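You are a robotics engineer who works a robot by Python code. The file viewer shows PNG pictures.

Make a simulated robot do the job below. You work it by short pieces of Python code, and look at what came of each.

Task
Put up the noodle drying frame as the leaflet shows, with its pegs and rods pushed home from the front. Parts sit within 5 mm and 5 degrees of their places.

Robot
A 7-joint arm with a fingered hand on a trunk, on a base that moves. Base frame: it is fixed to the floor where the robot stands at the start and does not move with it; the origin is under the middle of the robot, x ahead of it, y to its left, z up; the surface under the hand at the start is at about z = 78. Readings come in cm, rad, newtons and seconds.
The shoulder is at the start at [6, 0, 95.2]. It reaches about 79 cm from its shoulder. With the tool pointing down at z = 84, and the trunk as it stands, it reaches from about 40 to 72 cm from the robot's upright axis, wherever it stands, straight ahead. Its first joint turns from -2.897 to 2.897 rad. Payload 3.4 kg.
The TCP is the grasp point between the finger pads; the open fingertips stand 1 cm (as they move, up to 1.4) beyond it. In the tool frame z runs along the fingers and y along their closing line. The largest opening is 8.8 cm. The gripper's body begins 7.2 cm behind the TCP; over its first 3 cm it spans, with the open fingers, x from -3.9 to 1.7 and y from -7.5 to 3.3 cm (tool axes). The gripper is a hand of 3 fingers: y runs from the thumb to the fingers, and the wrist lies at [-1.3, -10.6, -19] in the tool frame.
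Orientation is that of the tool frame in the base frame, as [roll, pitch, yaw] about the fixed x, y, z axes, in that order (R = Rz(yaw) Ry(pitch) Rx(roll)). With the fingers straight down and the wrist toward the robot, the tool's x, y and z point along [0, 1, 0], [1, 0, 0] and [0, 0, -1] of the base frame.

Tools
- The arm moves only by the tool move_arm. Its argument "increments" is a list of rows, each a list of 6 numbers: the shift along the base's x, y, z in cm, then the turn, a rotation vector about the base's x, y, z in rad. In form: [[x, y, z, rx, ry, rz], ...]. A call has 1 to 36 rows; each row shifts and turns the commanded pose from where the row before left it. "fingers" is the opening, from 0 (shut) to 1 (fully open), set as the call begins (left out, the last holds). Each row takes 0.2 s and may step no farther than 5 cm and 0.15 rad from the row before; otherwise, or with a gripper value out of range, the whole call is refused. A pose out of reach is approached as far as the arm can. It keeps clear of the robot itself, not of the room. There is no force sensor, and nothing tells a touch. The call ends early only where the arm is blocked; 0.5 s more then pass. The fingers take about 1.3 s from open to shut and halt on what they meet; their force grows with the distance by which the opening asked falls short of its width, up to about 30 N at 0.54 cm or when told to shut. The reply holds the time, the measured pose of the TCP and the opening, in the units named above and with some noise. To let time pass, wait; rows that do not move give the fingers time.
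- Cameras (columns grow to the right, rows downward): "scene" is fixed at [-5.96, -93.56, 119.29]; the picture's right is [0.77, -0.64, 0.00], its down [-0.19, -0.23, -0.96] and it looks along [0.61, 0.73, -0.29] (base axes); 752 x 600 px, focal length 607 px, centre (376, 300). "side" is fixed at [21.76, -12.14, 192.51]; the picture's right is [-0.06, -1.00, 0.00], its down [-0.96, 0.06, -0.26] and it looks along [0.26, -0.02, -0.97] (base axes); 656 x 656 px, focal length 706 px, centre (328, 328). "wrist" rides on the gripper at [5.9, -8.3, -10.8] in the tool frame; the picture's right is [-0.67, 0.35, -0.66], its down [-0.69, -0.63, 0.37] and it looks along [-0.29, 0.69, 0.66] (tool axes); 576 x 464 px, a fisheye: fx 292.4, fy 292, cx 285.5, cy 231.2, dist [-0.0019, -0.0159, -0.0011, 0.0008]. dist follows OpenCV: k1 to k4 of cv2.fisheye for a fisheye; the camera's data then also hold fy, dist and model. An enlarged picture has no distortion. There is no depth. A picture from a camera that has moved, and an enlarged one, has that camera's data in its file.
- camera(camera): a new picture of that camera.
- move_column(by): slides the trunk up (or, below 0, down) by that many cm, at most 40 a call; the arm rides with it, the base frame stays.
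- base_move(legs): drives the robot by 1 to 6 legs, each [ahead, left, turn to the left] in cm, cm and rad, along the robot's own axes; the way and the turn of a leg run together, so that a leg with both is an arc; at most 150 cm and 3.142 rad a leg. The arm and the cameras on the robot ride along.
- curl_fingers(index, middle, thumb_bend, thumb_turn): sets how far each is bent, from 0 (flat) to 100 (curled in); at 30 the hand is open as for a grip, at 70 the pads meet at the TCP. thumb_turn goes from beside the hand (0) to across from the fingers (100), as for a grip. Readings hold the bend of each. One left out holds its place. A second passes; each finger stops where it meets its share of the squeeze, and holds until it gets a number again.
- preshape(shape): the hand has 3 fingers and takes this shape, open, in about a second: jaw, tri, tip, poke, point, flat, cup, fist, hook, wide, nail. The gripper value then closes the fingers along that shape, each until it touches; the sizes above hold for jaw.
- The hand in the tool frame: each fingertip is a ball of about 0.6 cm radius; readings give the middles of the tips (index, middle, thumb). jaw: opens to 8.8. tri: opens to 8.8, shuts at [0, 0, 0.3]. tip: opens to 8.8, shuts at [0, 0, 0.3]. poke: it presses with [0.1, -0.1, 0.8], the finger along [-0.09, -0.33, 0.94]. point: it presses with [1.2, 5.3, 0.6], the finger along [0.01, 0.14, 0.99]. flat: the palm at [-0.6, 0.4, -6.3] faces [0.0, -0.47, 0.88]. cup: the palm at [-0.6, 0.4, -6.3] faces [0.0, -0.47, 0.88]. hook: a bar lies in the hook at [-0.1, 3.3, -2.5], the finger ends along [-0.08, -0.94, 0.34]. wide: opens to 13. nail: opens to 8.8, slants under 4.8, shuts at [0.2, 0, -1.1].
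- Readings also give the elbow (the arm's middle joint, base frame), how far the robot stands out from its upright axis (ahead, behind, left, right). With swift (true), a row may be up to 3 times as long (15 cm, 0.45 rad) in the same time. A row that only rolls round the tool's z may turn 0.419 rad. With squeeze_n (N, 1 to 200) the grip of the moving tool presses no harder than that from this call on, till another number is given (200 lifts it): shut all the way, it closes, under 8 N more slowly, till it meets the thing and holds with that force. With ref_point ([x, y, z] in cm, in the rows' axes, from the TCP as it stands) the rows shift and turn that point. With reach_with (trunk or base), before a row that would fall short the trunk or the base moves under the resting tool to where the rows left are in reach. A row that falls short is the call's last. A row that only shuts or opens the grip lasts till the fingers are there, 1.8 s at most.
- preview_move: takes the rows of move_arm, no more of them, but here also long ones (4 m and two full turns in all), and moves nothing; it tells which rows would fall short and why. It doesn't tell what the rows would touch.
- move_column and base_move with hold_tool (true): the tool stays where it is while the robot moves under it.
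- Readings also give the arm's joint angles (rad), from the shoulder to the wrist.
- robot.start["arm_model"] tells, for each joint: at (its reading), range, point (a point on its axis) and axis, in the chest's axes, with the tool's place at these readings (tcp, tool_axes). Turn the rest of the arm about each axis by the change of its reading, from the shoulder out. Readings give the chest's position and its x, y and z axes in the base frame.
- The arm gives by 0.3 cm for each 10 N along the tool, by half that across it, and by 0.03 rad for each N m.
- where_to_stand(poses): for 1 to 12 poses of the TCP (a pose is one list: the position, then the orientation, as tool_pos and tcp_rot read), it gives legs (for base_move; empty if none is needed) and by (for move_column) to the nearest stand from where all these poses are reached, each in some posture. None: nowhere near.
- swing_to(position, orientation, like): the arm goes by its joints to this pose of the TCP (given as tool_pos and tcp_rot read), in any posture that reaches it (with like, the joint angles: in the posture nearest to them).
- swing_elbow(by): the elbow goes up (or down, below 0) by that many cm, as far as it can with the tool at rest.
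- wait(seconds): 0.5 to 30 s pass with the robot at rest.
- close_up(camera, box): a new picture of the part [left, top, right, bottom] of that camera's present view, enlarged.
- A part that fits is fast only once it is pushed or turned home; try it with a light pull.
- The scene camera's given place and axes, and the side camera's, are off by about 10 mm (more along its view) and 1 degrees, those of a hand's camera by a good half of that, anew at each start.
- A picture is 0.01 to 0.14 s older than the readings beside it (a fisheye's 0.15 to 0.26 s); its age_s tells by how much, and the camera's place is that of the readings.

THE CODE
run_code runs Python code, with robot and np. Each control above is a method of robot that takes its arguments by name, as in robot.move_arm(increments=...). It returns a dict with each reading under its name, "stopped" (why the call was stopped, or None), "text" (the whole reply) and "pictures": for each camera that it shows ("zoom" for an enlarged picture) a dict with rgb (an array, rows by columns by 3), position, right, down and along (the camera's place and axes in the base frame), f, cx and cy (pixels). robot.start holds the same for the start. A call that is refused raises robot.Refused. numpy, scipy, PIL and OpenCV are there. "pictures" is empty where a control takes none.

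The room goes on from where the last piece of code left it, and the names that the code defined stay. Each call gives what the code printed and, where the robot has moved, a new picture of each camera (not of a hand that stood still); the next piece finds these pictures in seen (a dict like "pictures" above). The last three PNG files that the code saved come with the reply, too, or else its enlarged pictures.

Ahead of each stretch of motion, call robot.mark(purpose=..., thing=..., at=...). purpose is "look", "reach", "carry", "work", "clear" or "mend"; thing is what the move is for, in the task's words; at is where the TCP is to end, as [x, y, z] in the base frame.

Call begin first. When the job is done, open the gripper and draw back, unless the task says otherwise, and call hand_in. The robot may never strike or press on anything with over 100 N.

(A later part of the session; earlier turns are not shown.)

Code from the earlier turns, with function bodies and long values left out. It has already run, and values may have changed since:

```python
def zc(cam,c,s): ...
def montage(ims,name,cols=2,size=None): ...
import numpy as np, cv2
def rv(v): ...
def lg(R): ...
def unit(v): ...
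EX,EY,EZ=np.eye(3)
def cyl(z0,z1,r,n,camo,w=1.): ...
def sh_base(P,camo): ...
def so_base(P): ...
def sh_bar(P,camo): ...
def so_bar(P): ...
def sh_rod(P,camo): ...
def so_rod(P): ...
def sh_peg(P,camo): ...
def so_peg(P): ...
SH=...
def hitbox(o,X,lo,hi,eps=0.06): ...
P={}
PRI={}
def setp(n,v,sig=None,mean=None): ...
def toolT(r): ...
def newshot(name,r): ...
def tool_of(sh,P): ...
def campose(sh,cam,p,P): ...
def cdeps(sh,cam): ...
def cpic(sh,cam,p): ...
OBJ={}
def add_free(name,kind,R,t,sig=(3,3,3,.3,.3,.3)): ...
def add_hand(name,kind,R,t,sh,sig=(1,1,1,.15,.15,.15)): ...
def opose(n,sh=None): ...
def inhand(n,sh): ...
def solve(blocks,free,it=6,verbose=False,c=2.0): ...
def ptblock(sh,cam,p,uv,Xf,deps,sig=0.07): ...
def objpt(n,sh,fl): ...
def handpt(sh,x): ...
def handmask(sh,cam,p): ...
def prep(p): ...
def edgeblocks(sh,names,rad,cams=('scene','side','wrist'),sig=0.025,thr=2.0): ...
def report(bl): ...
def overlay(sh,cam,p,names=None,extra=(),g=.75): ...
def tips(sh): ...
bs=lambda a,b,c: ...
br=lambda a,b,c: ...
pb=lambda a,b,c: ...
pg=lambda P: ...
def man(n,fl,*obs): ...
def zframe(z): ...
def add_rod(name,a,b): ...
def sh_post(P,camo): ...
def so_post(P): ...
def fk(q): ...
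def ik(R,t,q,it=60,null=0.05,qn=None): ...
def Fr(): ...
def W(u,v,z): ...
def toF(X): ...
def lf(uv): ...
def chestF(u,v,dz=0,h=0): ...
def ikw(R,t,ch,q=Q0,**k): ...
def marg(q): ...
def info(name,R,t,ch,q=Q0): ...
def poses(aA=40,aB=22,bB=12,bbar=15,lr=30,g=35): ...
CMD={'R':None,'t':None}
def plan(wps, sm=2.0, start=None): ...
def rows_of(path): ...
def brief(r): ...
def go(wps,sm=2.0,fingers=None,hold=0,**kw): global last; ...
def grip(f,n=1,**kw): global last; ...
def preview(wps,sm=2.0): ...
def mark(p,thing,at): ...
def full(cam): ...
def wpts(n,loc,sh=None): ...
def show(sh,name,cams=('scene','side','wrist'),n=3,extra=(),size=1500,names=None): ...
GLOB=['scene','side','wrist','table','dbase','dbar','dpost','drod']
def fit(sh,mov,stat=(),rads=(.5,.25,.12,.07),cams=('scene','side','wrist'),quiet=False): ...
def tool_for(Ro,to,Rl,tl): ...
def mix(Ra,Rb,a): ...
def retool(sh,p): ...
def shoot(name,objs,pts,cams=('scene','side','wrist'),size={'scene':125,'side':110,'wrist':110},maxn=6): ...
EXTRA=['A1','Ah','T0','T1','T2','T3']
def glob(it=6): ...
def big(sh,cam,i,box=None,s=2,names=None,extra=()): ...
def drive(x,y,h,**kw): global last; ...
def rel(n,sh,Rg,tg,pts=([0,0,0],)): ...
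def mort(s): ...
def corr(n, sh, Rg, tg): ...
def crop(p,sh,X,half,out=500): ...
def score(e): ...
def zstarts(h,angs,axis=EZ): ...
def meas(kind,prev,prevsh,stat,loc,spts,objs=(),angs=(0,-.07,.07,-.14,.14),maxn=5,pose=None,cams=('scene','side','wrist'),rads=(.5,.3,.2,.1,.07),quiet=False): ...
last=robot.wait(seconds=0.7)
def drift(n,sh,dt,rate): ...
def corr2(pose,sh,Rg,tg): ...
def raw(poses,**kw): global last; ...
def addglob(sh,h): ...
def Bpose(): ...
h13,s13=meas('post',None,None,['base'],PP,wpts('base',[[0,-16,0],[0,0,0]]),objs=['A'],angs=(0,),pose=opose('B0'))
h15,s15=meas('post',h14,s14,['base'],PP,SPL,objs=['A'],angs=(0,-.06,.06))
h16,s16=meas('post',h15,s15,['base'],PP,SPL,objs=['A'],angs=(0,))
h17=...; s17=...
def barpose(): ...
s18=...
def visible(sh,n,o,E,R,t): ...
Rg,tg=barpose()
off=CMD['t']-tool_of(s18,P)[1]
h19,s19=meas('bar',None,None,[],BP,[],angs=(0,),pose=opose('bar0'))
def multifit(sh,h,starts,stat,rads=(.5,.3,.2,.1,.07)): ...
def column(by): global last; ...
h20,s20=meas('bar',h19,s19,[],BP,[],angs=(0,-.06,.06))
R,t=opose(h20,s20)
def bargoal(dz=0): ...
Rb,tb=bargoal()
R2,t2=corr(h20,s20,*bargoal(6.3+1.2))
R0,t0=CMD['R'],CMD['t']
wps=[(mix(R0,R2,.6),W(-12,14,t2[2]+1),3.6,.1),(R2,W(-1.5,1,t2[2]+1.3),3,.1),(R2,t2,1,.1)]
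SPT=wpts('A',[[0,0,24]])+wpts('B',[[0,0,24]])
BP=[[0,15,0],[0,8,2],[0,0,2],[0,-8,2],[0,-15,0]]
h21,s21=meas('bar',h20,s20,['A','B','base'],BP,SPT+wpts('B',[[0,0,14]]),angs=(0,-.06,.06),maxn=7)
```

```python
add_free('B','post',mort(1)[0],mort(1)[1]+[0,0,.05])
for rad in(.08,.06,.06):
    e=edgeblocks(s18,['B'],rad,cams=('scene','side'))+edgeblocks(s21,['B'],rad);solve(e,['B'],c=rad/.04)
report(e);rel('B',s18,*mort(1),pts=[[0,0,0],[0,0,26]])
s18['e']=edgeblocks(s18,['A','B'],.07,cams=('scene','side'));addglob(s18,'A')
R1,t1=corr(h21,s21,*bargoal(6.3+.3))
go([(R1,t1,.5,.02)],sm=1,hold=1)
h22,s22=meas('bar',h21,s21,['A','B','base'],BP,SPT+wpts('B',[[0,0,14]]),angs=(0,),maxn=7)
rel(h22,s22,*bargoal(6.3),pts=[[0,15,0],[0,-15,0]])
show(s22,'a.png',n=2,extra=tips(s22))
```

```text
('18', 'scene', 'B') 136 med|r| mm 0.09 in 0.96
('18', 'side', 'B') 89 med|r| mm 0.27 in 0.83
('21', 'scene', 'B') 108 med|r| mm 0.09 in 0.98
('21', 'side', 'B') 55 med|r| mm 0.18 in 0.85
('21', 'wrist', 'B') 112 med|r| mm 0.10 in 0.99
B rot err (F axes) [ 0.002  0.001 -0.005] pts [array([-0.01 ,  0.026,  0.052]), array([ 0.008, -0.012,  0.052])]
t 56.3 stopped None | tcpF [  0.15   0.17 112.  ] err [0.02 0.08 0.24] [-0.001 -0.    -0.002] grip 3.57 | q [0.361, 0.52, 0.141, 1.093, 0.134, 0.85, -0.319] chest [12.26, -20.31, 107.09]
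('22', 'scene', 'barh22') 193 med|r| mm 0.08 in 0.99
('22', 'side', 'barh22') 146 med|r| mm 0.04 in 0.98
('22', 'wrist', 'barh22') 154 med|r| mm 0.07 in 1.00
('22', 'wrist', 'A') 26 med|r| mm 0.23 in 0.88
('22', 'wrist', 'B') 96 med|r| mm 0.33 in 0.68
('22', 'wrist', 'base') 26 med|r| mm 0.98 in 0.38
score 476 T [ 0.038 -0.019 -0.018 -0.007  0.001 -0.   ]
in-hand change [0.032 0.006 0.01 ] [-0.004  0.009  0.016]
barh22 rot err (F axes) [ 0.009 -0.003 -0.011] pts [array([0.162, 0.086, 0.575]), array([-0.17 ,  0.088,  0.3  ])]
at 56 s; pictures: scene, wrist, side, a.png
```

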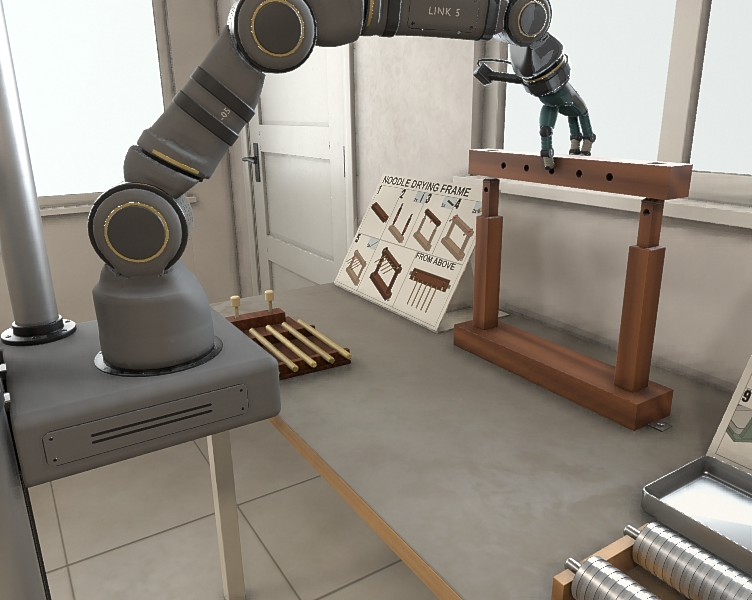

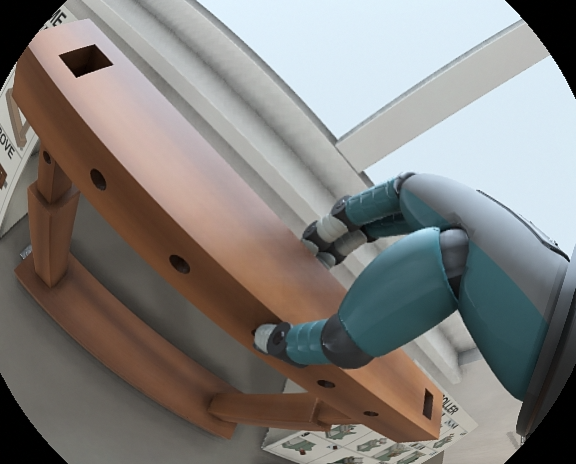

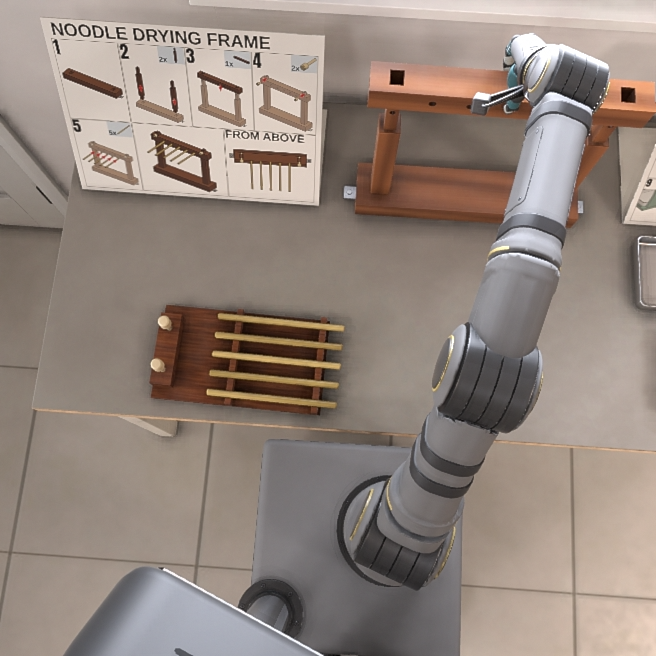

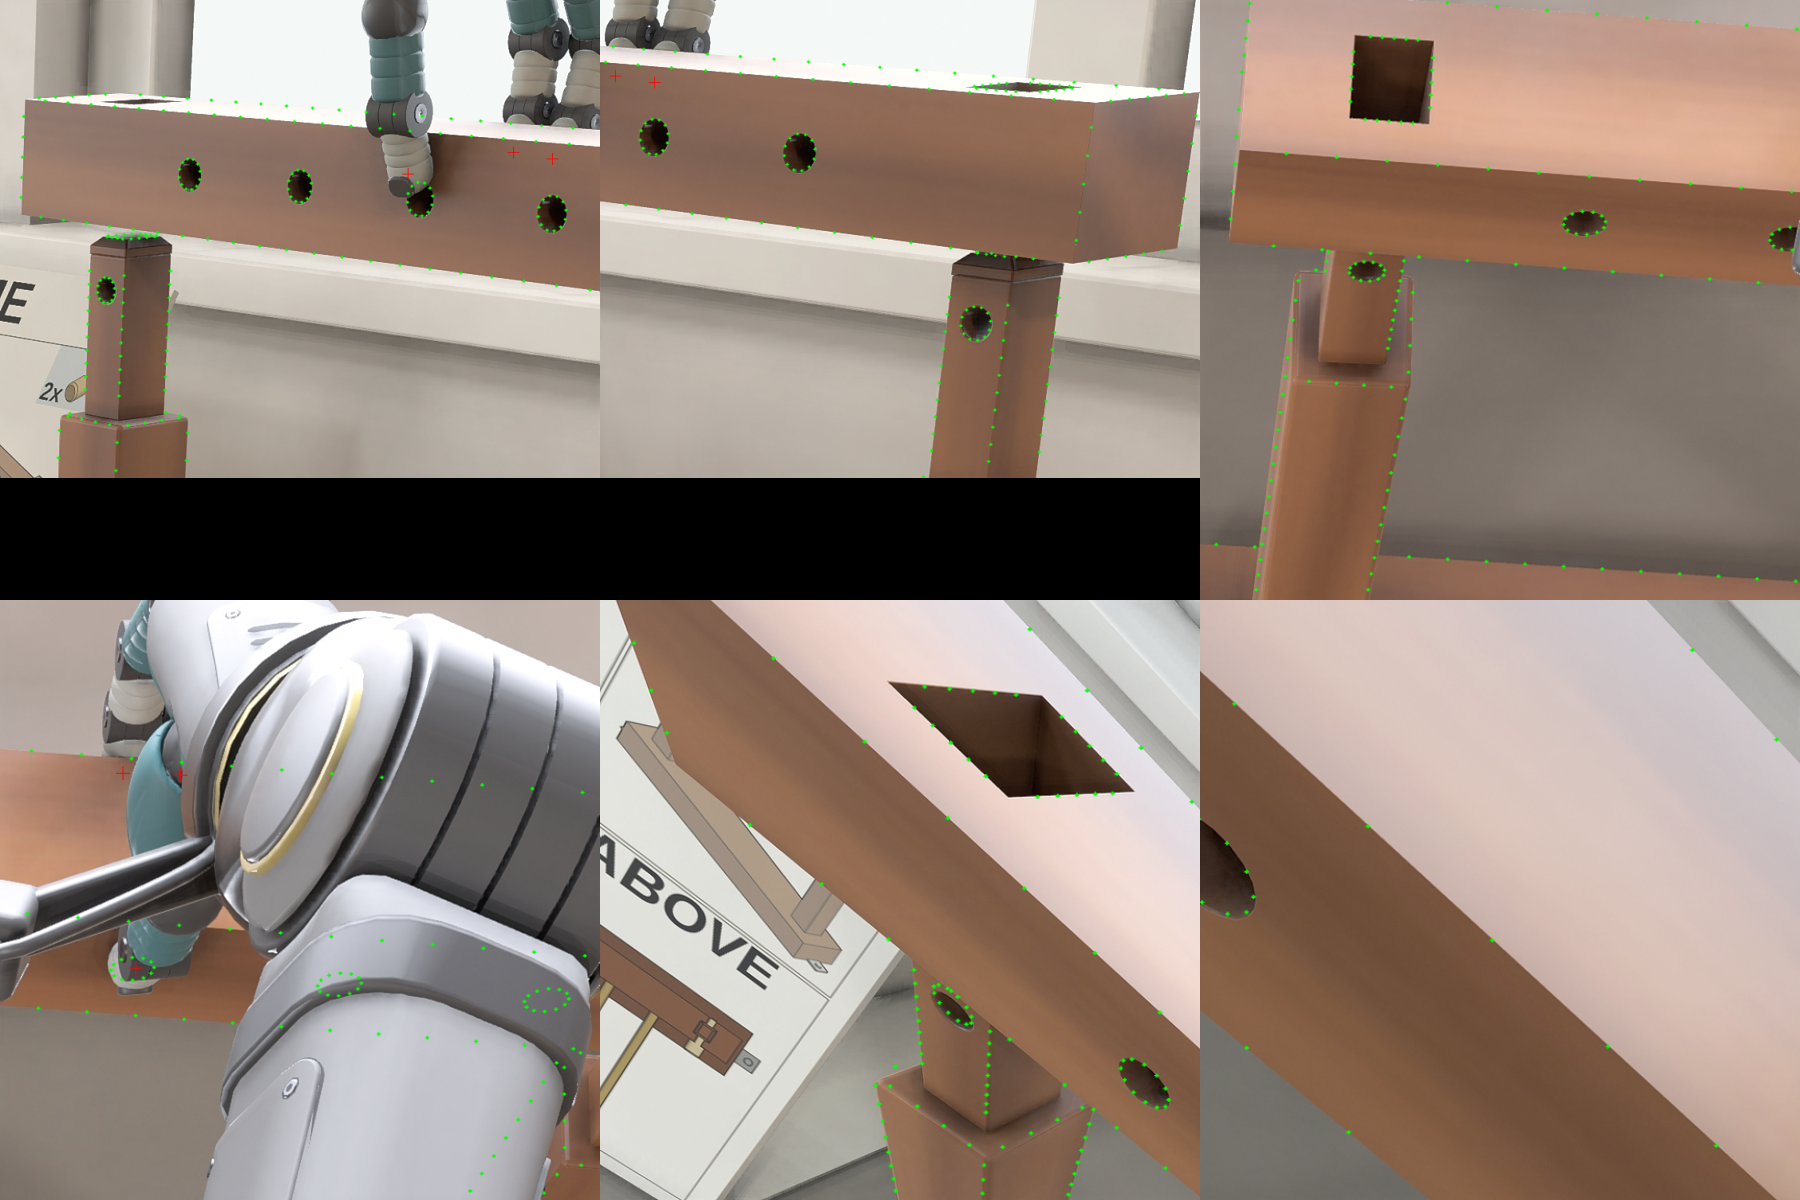

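```python
R1,t1=corr(h22,s22,*bargoal(6.3+.25))
raw([(R1,t1),(R1,t1-[0,0,.4]),(R1,t1-[0,0,.8]),(R1,t1-[0,0,1.2])])
h23,s23=meas('bar',h22,s22,['A','B','base'],BP,SPT+wpts('B',[[0,0,14]]),angs=(0,),maxn=7)
rel(h23,s23,*bargoal(6.3),pts=[[0,15,0],[0,-15,0]])
zz=[p[2]-bargoal(6.3)[1][2] for p in wpts(h23,[[0,15,0],[0,-15,0]],s23)]
if max(zz)<-.5:
    mark('work','top bar',W(0,0,105.1))
    R1,t1=corr(h23,s23,*bargoal(0))
    go([(R1,t1+[0,0,4.5],.6),(R1,t1-[0,0,.4],.7)],sm=1.5)
    h24,s24=meas('bar',h23,s23,['A','B','base'],BP,SPT+wpts('B',[[0,0,14]]),angs=(0,),maxn=7)
    rel(h24,s24,*bargoal(0),pts=[[0,15,0],[0,-15,0]])
    show(s24,'a.png',n=3,extra=tips(s24))
else: show(s23,'a.png',n=2)
```

```text
t 57.5 stopped None | tcpF [ -0.07  -0.04 110.51] err [-0.22 -0.05  0.14] [ 0.001 -0.    -0.006] grip 3.57 | q [0.367, 0.513, 0.145, 1.148, 0.138, 0.808, -0.339] chest [12.26, -20.3, 107.09]
('23', 'scene', 'barh23') 81 med|r| mm 0.27 in 0.90
('23', 'side', 'barh23') 160 med|r| mm 0.14 in 0.97
('23', 'wrist', 'barh23') 153 med|r| mm 0.04 in 0.99
('23', 'wrist', 'A') 17 med|r| mm 0.29 in 0.82
('23', 'wrist', 'B') 79 med|r| mm 0.70 in 0.44
('23', 'wrist', 'base') 24 med|r| mm 0.44 in 0.58
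score 354 T [ 0.06  -0.069  0.122 -0.005 -0.008  0.008]
in-hand change [-0.113 -0.005 -0.009] [ 0.001 -0.04  -0.002]
barh23 rot err (F axes) [-0.037 -0.007  0.005] pts [array([-0.256, -0.023, -1.443]), array([-0.123, -0.002, -0.331])]
at 58 s; pictures: scene, wrist, side, a.png
```

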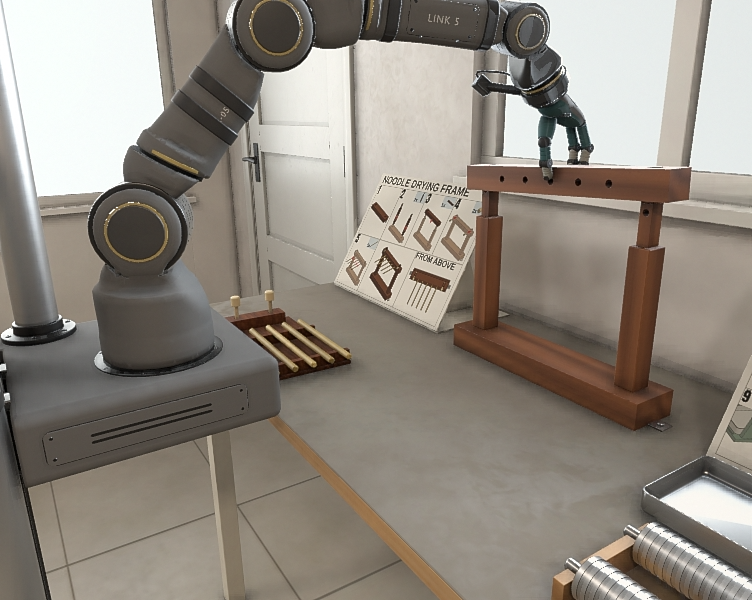

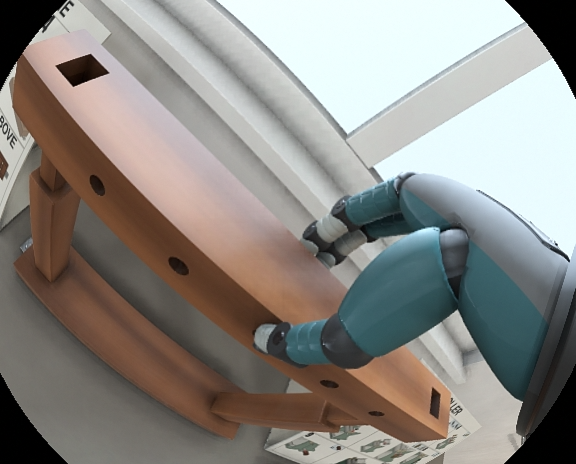

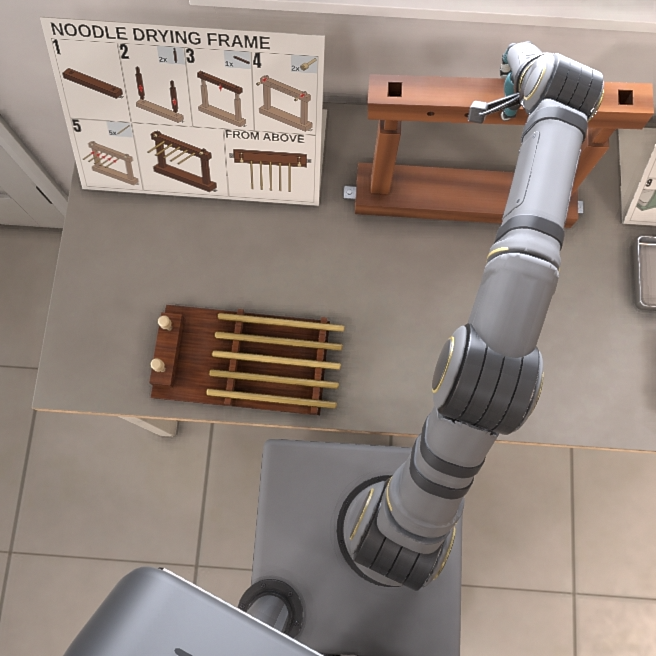

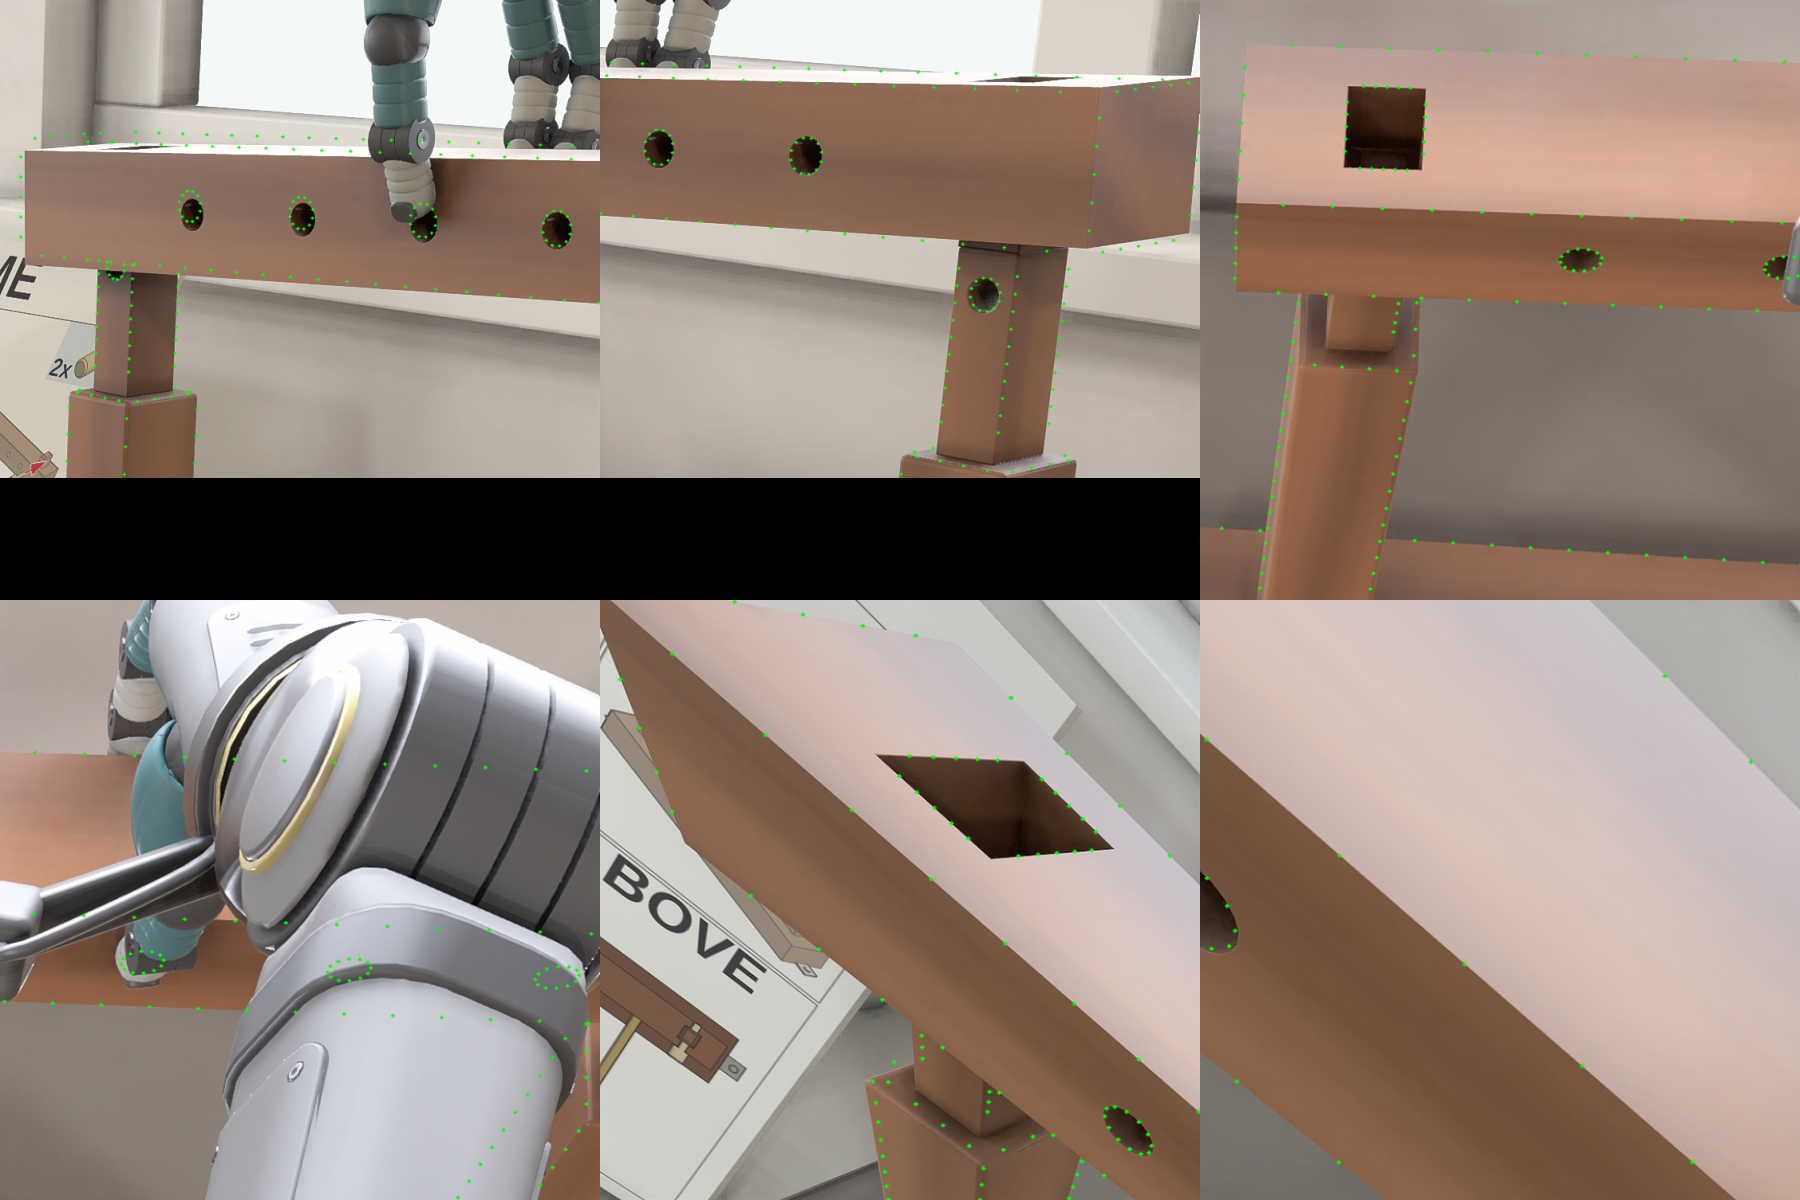

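```python
def fixfit(sh,h,rads=(.5,.3,.2,.1,.07),cams=('scene','side')):
    for rad in rads:
        e=edgeblocks(sh,[h],rad,cams=cams);solve(e,[h],c=rad/.04)
    report(e);return e
fixfit(s23,h23);rel(h23,s23,*bargoal(6.3),pts=[[0,15,0],[0,-15,0]])
for n in('A','B'):
    add_free(n+'x','post',*opose(n));s23['objs'].pop(n);s23['objs'][n+'x']=();fixfit(s23,n+'x',rads=(.15,.08));rel(n+'x',s23,*opose(n),pts=[[0,0,26]])
a=zc('scene',(650,195),70);b=zc('side',(620,108),70)
montage([overlay(s23,'scene',a),overlay(s23,'side',b)],'a.png')
```

```text
('23', 'scene', 'barh23') 146 med|r| mm 0.06 in 0.99
('23', 'side', 'barh23') 160 med|r| mm 0.07 in 0.97
barh23 rot err (F axes) [-0.052 -0.002 -0.004] pts [array([-0.061, -0.087, -1.791]), array([-0.192, -0.047, -0.237])]
('23', 'scene', 'Ax') 51 med|r| mm 0.10 in 1.00
('23', 'side', 'Ax') 38 med|r| mm 0.05 in 1.00
Ax rot err (F axes) [-0.001 -0.003  0.003] pts [array([-0.141, -0.022,  0.004])]
('23', 'scene', 'Bx') 80 med|r| mm 0.11 in 0.96
('23', 'side', 'Bx') 41 med|r| mm 0.42 in 0.66
Bx rot err (F axes) [ 0.007 -0.011 -0.002] pts [array([-0.153, -0.105,  0.008])]
at 58 s; pictures: a.png
```

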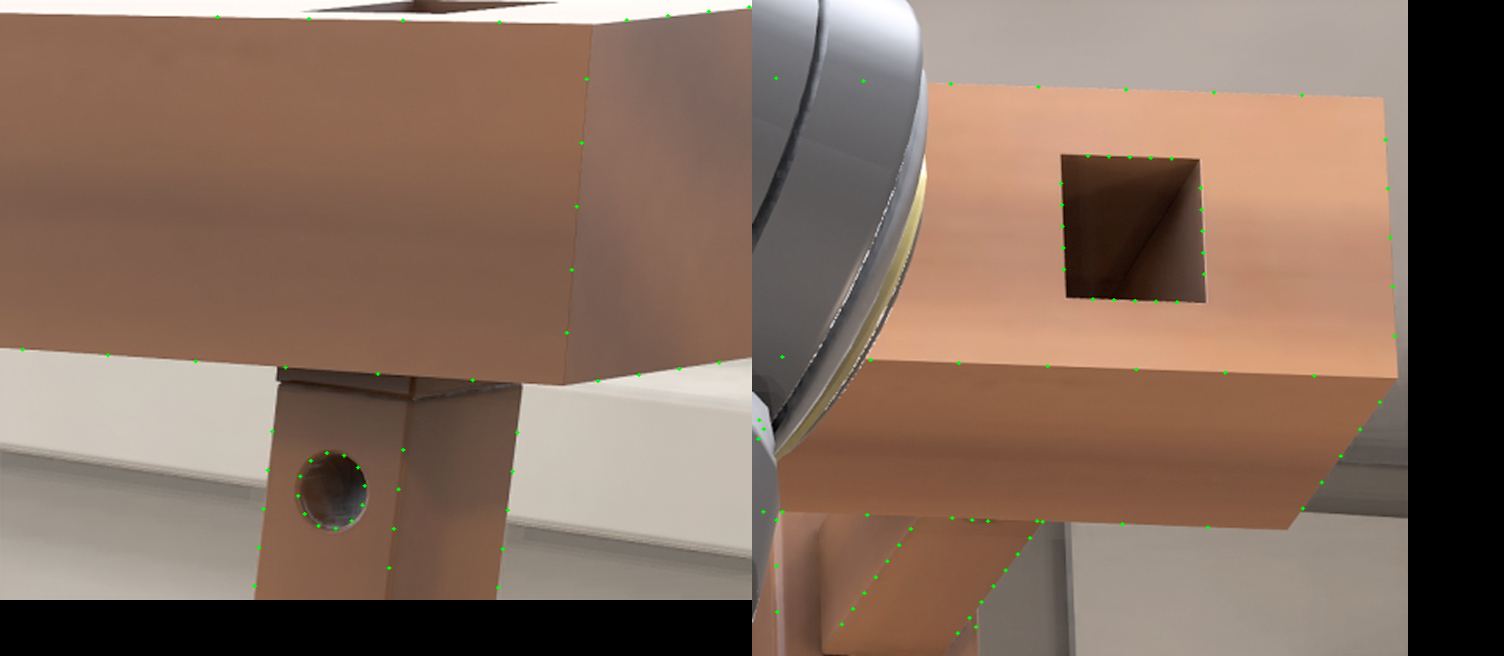

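```python
mark('mend','top bar',CMD['t'])
RF,tF=Fr();R0,t0=CMD['R'],CMD['t']
t1=t0+RF@[.22,-.05,.1];R1=rv(RF@[.05,0,.003])@R0
raw([(R0,t1),(mix(R0,R1,.5),t1),(R1,t1),(R1,t1),(R1,t1)])
h24,s24=meas('bar',h23,s23,['base'],BP,SPT+wpts('B',[[0,0,14]]),objs=['A','B'],angs=(0,),maxn=7,pose=bargoal(5.35))
rel(h24,s24,*bargoal(6.3),pts=[[0,15,0],[0,-15,0]])
show(s24,'a.png',n=2,extra=tips(s24))
```

```text
t 58.6 stopped None | tcpF [  0.21  -0.05 110.53] err [-0.17 -0.02  0.06] [-0.001 -0.002  0.001] grip 3.57 | q [0.398, 0.543, 0.169, 1.105, 0.185, 0.84, -0.365] chest [12.26, -20.31, 107.09]
('24', 'scene', 'barh24') 214 med|r| mm 0.06 in 1.00
('24', 'side', 'barh24') 148 med|r| mm 0.05 in 0.99
('24', 'wrist', 'barh24') 152 med|r| mm 0.05 in 1.00
('24', 'wrist', 'base') 25 med|r| mm 0.41 in 0.64
score 504 T [ 0.042 -0.087 -0.1    0.016  0.001 -0.002]
in-hand change [ 0.074 -0.05  -0.13 ] [-0.009  0.028 -0.004]
barh24 rot err (F axes) [ 0.046  0.001 -0.   ] pts [array([ 0.09 ,  0.099, -0.237]), array([ 0.077,  0.131, -1.626])]
at 59 s; pictures: scene, wrist, side, a.png
```

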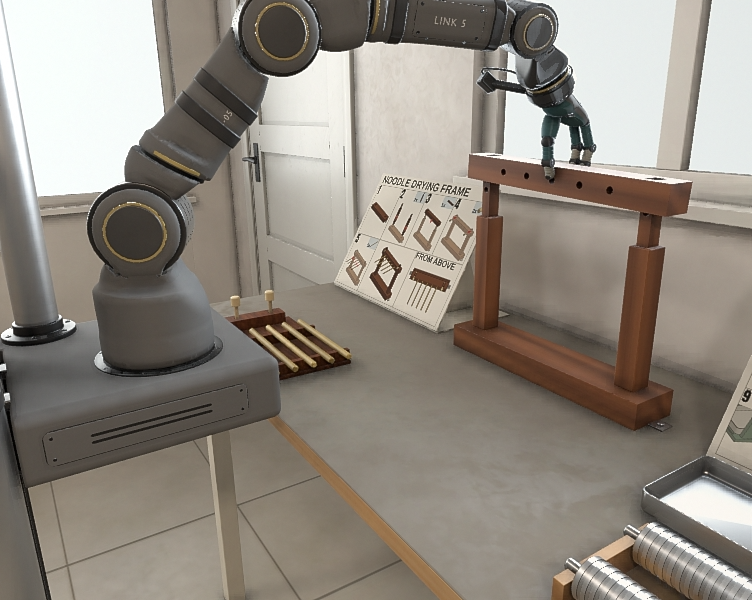

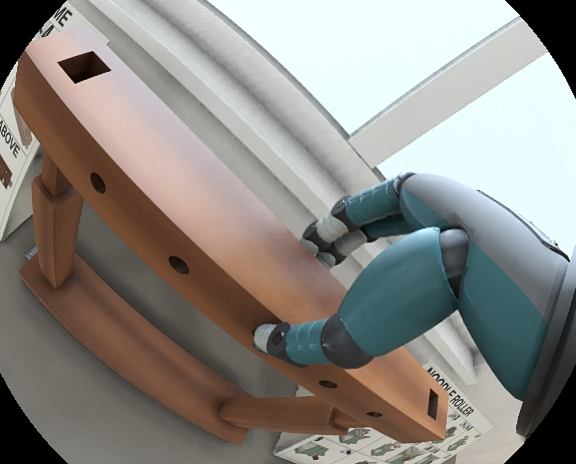

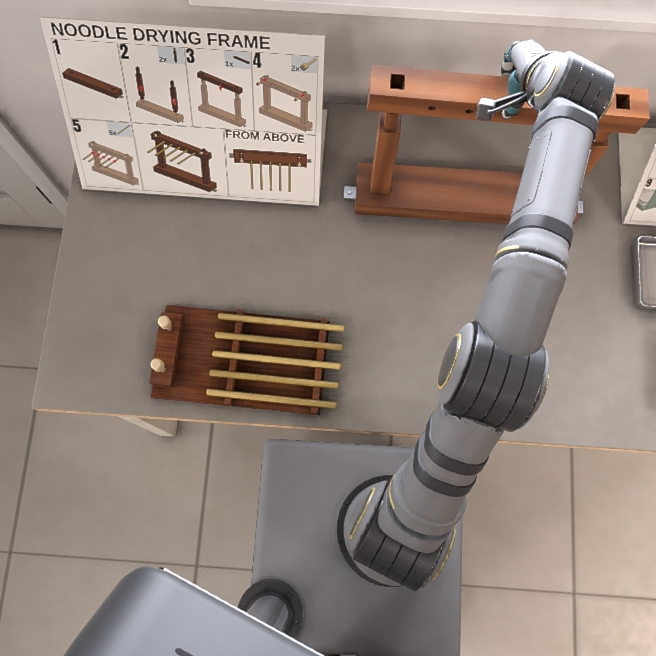

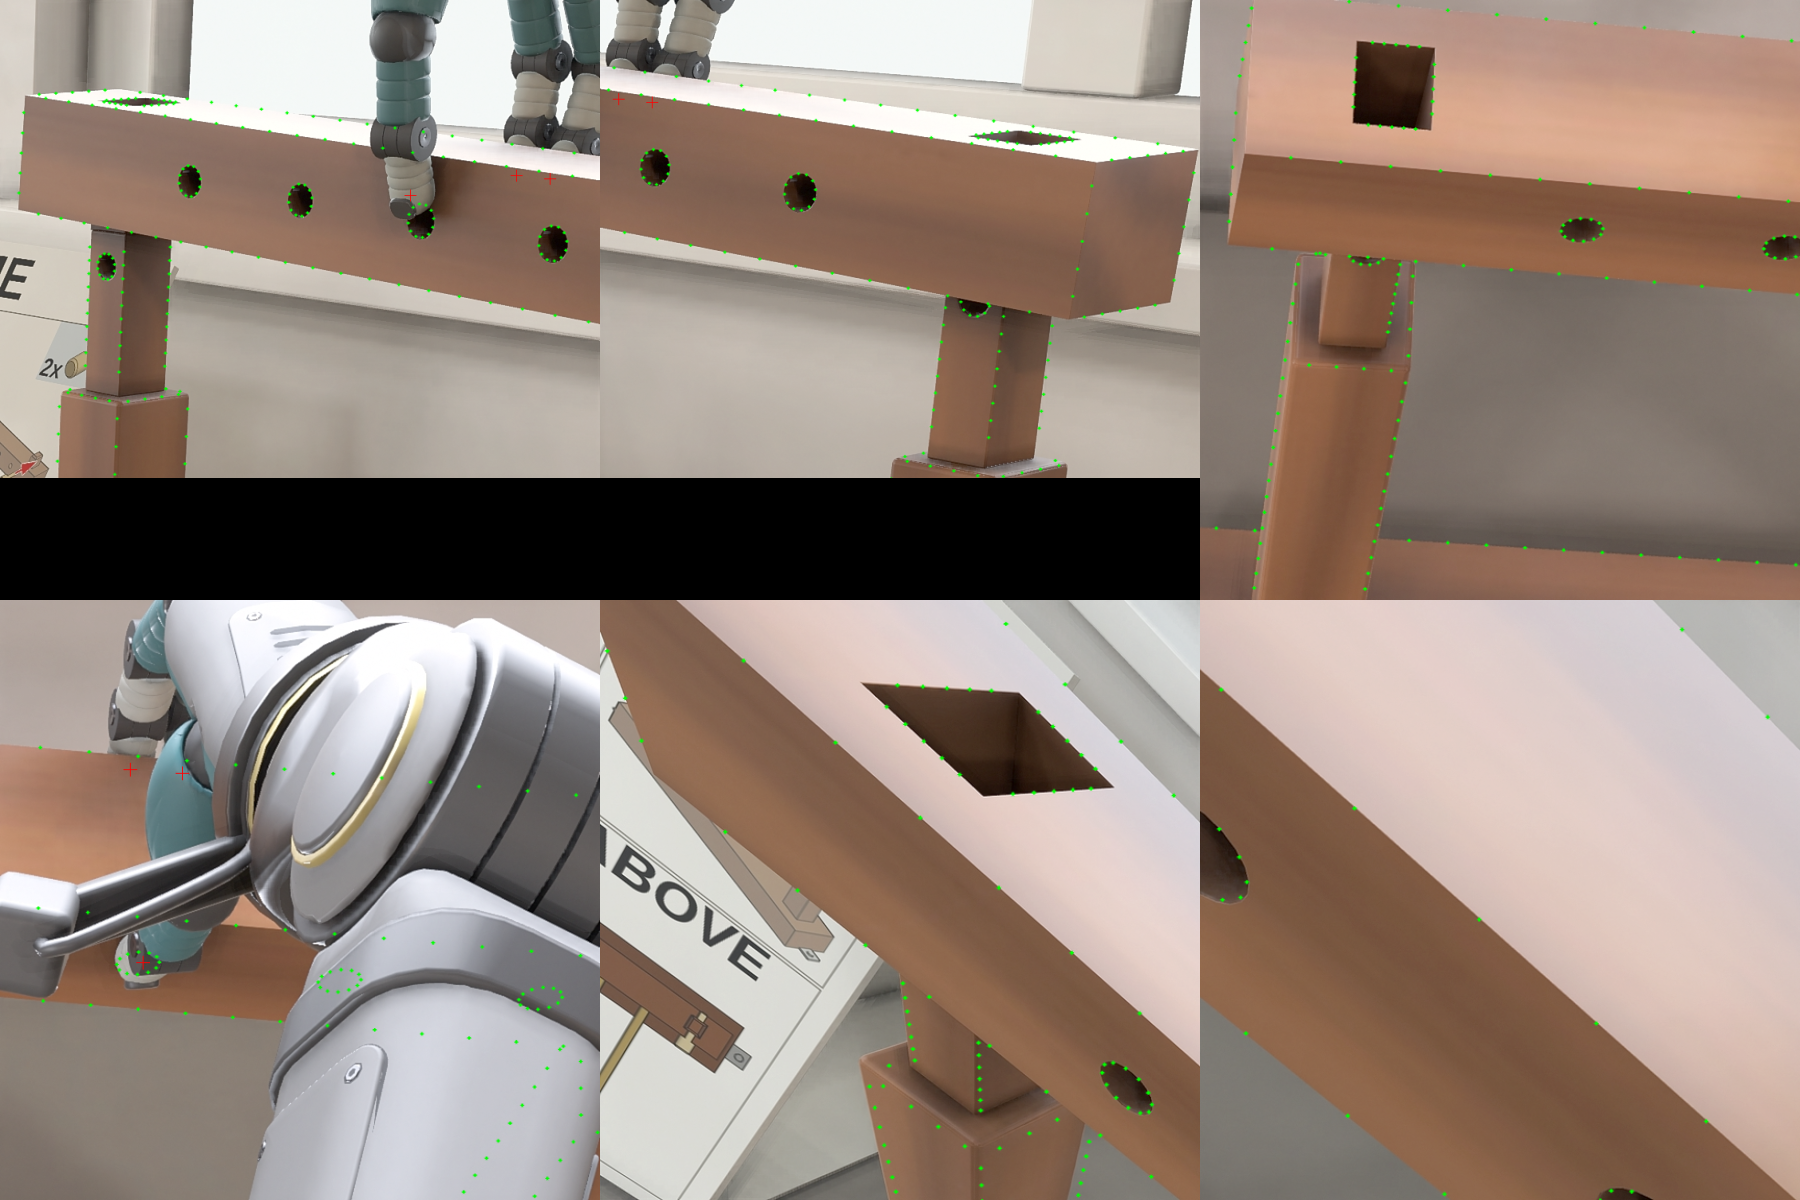

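```python
R0,t0=CMD['R'],CMD['t']
t1=t0+RF@[-.04,.03,-.35];R1=rv(RF@[-.048,0,0])@R0
raw([(mix(R0,R1,.35),t0),(mix(R0,R1,.7),(t0+t1)/2),(R1,t1),(R1,t1)])
h25,s25=meas('bar',h24,s24,['base'],BP,SPT+wpts('B',[[0,0,14]]),objs=['A','B'],angs=(0,),maxn=7,pose=bargoal(5.0))
rel(h25,s25,*bargoal(6.3),pts=[[0,15,0],[0,-15,0]])
show(s25,'a.png',n=2,extra=tips(s25))
```

```text
t 59.6 stopped None | tcpF [  0.27  -0.01 110.35] err [-0.06 -0.03  0.23] [-0.001 -0.     0.002] grip 3.57 | q [0.368, 0.529, 0.148, 1.133, 0.14, 0.812, -0.349] chest [12.26, -20.3, 107.09]
('25', 'scene', 'barh25') 214 med|r| mm 0.07 in 1.00
('25', 'side', 'barh25') 158 med|r| mm 0.05 in 0.97
('25', 'wrist', 'barh25') 168 med|r| mm 0.02 in 1.00
('25', 'wrist', 'base') 18 med|r| mm 0.09 in 0.61
score 526 T [ 0.044  0.097  0.035  0.01  -0.006 -0.001]
in-hand change [0.152 0.    0.006] [ 0.     0.054 -0.   ]
barh25 rot err (F axes) [ 0.043 -0.003  0.005] pts [array([ 0.018,  0.099, -0.582]), array([ 0.166,  0.128, -1.886])]
at 60 s; pictures: scene, wrist, side, a.png
```

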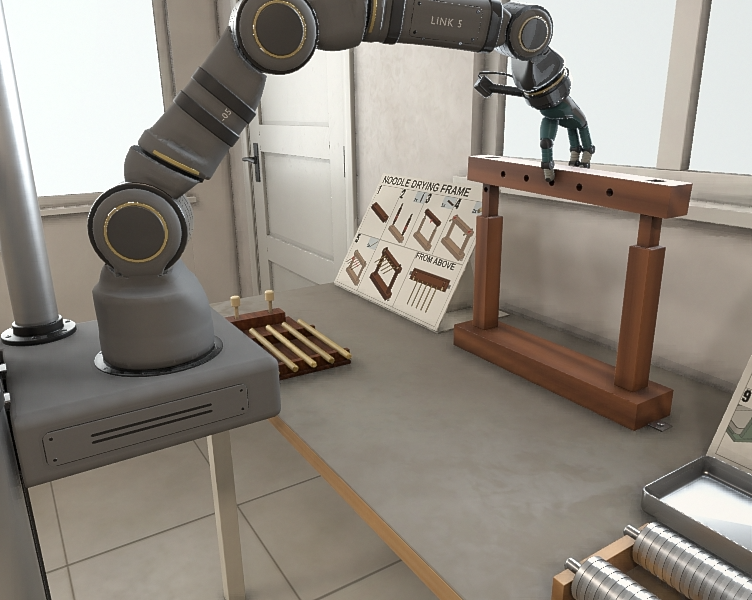

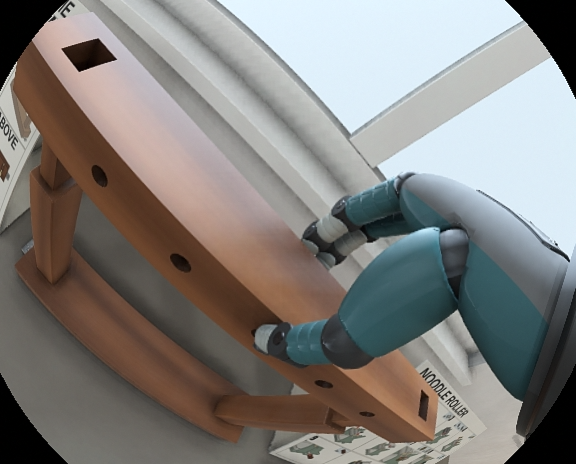

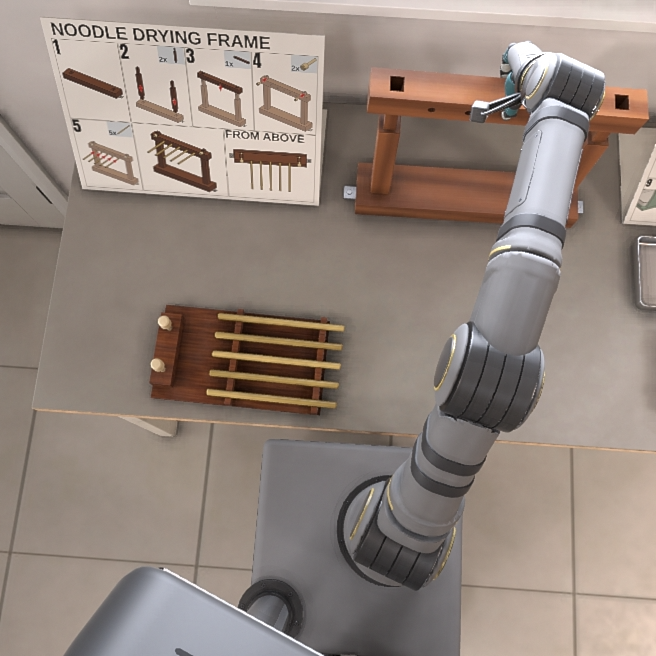

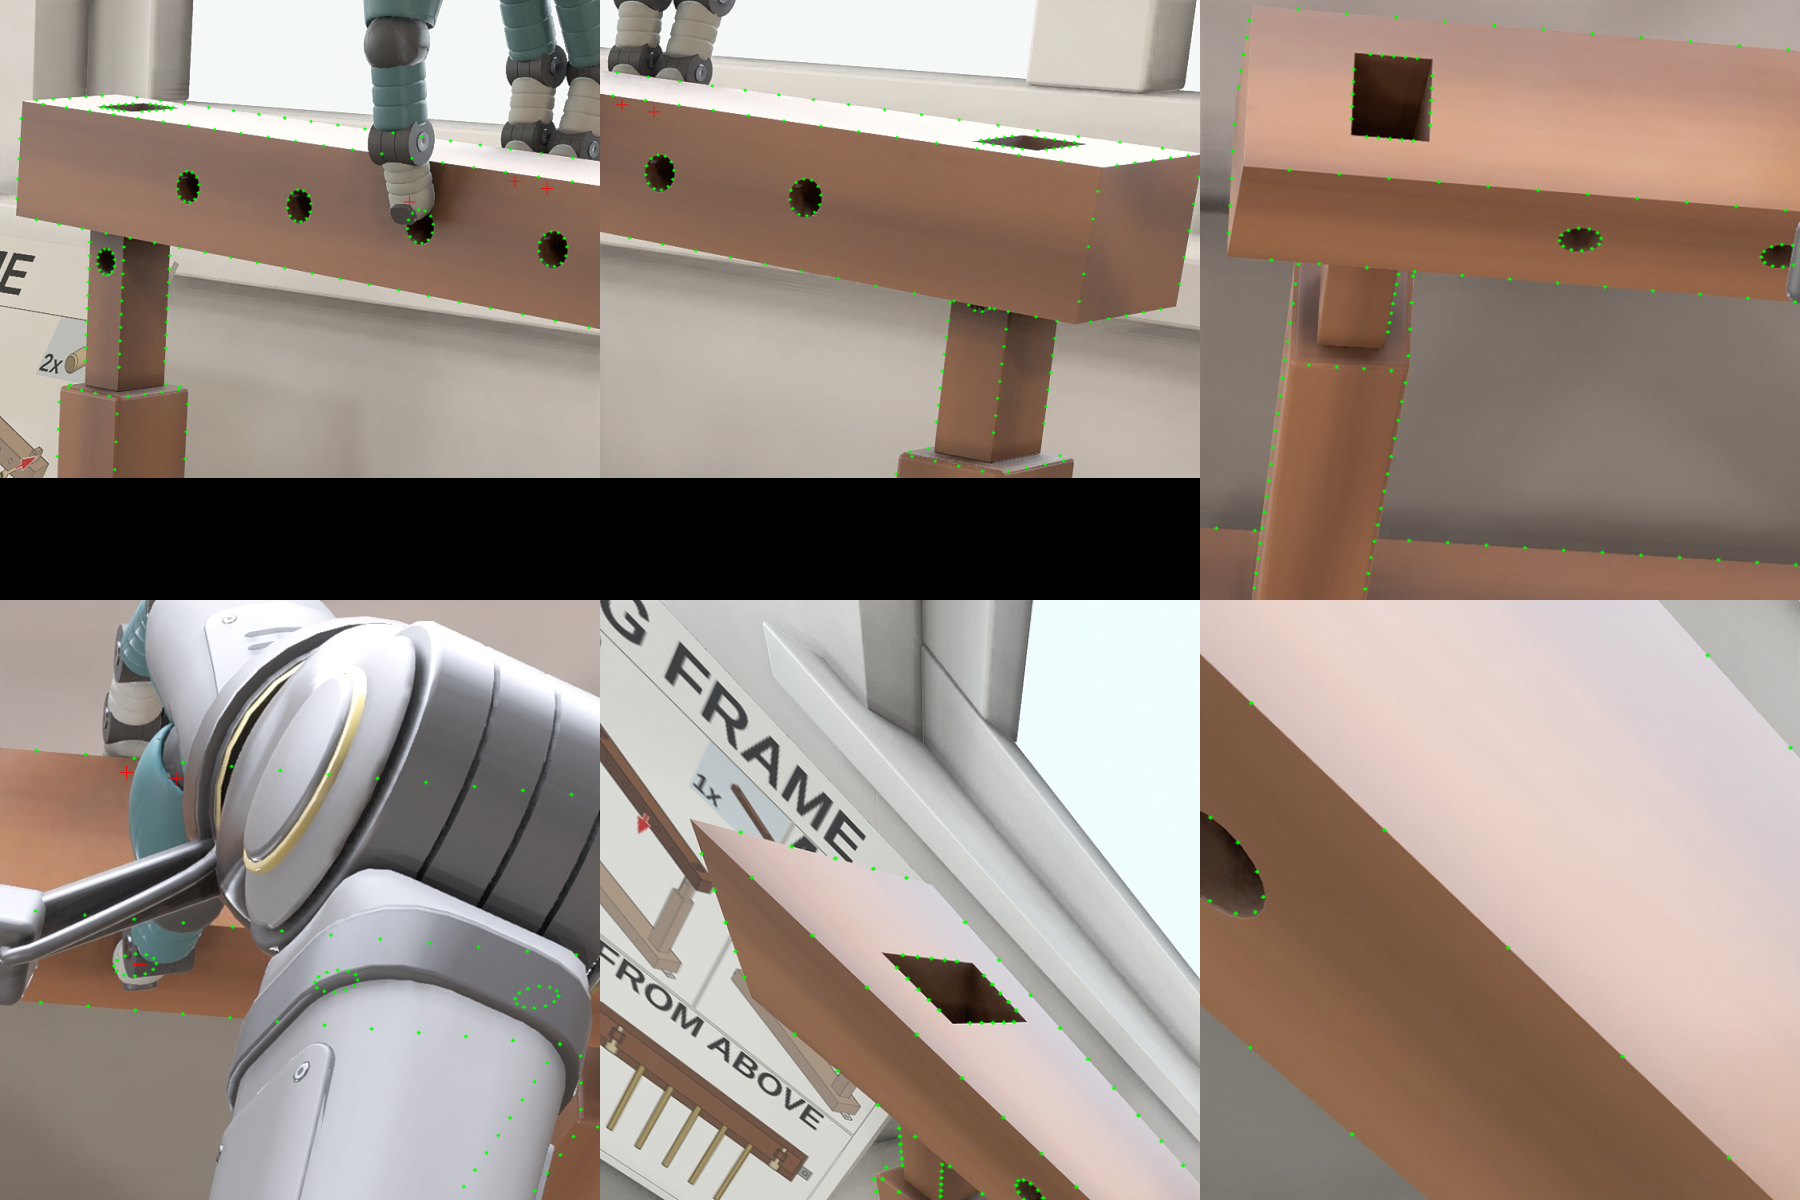

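```python
mark('work','top bar',W(0,0,105.1))
R0,t0=CMD['R'],CMD['t']
R1=rv(RF@[-.02,0,-.003])@R0;t1=t0+RF@[-.07,-.08,0]
go([(R1,t1-[0,0,.6],.4),(R1,t1-[0,0,2.4],.5)],sm=1)
h26,s26=meas('bar',h25,s25,['base'],BP,SPT+wpts('B',[[0,0,14]]),objs=['A','B'],angs=(0,),maxn=7,pose=(rv(RF@[.02,0,0])@bargoal()[0],bargoal(2.7)[1]))
rel(h26,s26,*bargoal(0),pts=[[0,15,0],[0,-15,0]])
show(s26,'a.png',n=2,extra=tips(s26))
```

```text
t 61.3 stopped None | tcpF [  0.14  -0.13 107.82] err [-0.13 -0.05  0.1 ] [-0.001  0.004  0.004] grip 3.57 | q [0.363, 0.525, 0.143, 1.215, 0.129, 0.73, -0.36] chest [12.27, -20.31, 107.09]
('26', 'scene', 'barh26') 213 med|r| mm 0.05 in 1.00
('26', 'side', 'barh26') 156 med|r| mm 0.04 in 0.99
('26', 'wrist', 'barh26') 168 med|r| mm 0.04 in 1.00
('26', 'wrist', 'base') 20 med|r| mm 1.07 in 0.45
score 516 T [-0.058  0.011  0.007 -0.004 -0.001 -0.003]
in-hand change [-0.011  0.005  0.001] [-0.001 -0.008 -0.002]
barh26 rot err (F axes) [0.001 0.001 0.003] pts [array([-0.046, -0.099,  2.559]), array([ 0.057, -0.099,  2.541])]
at 61 s; pictures: scene, wrist, side, a.png
```

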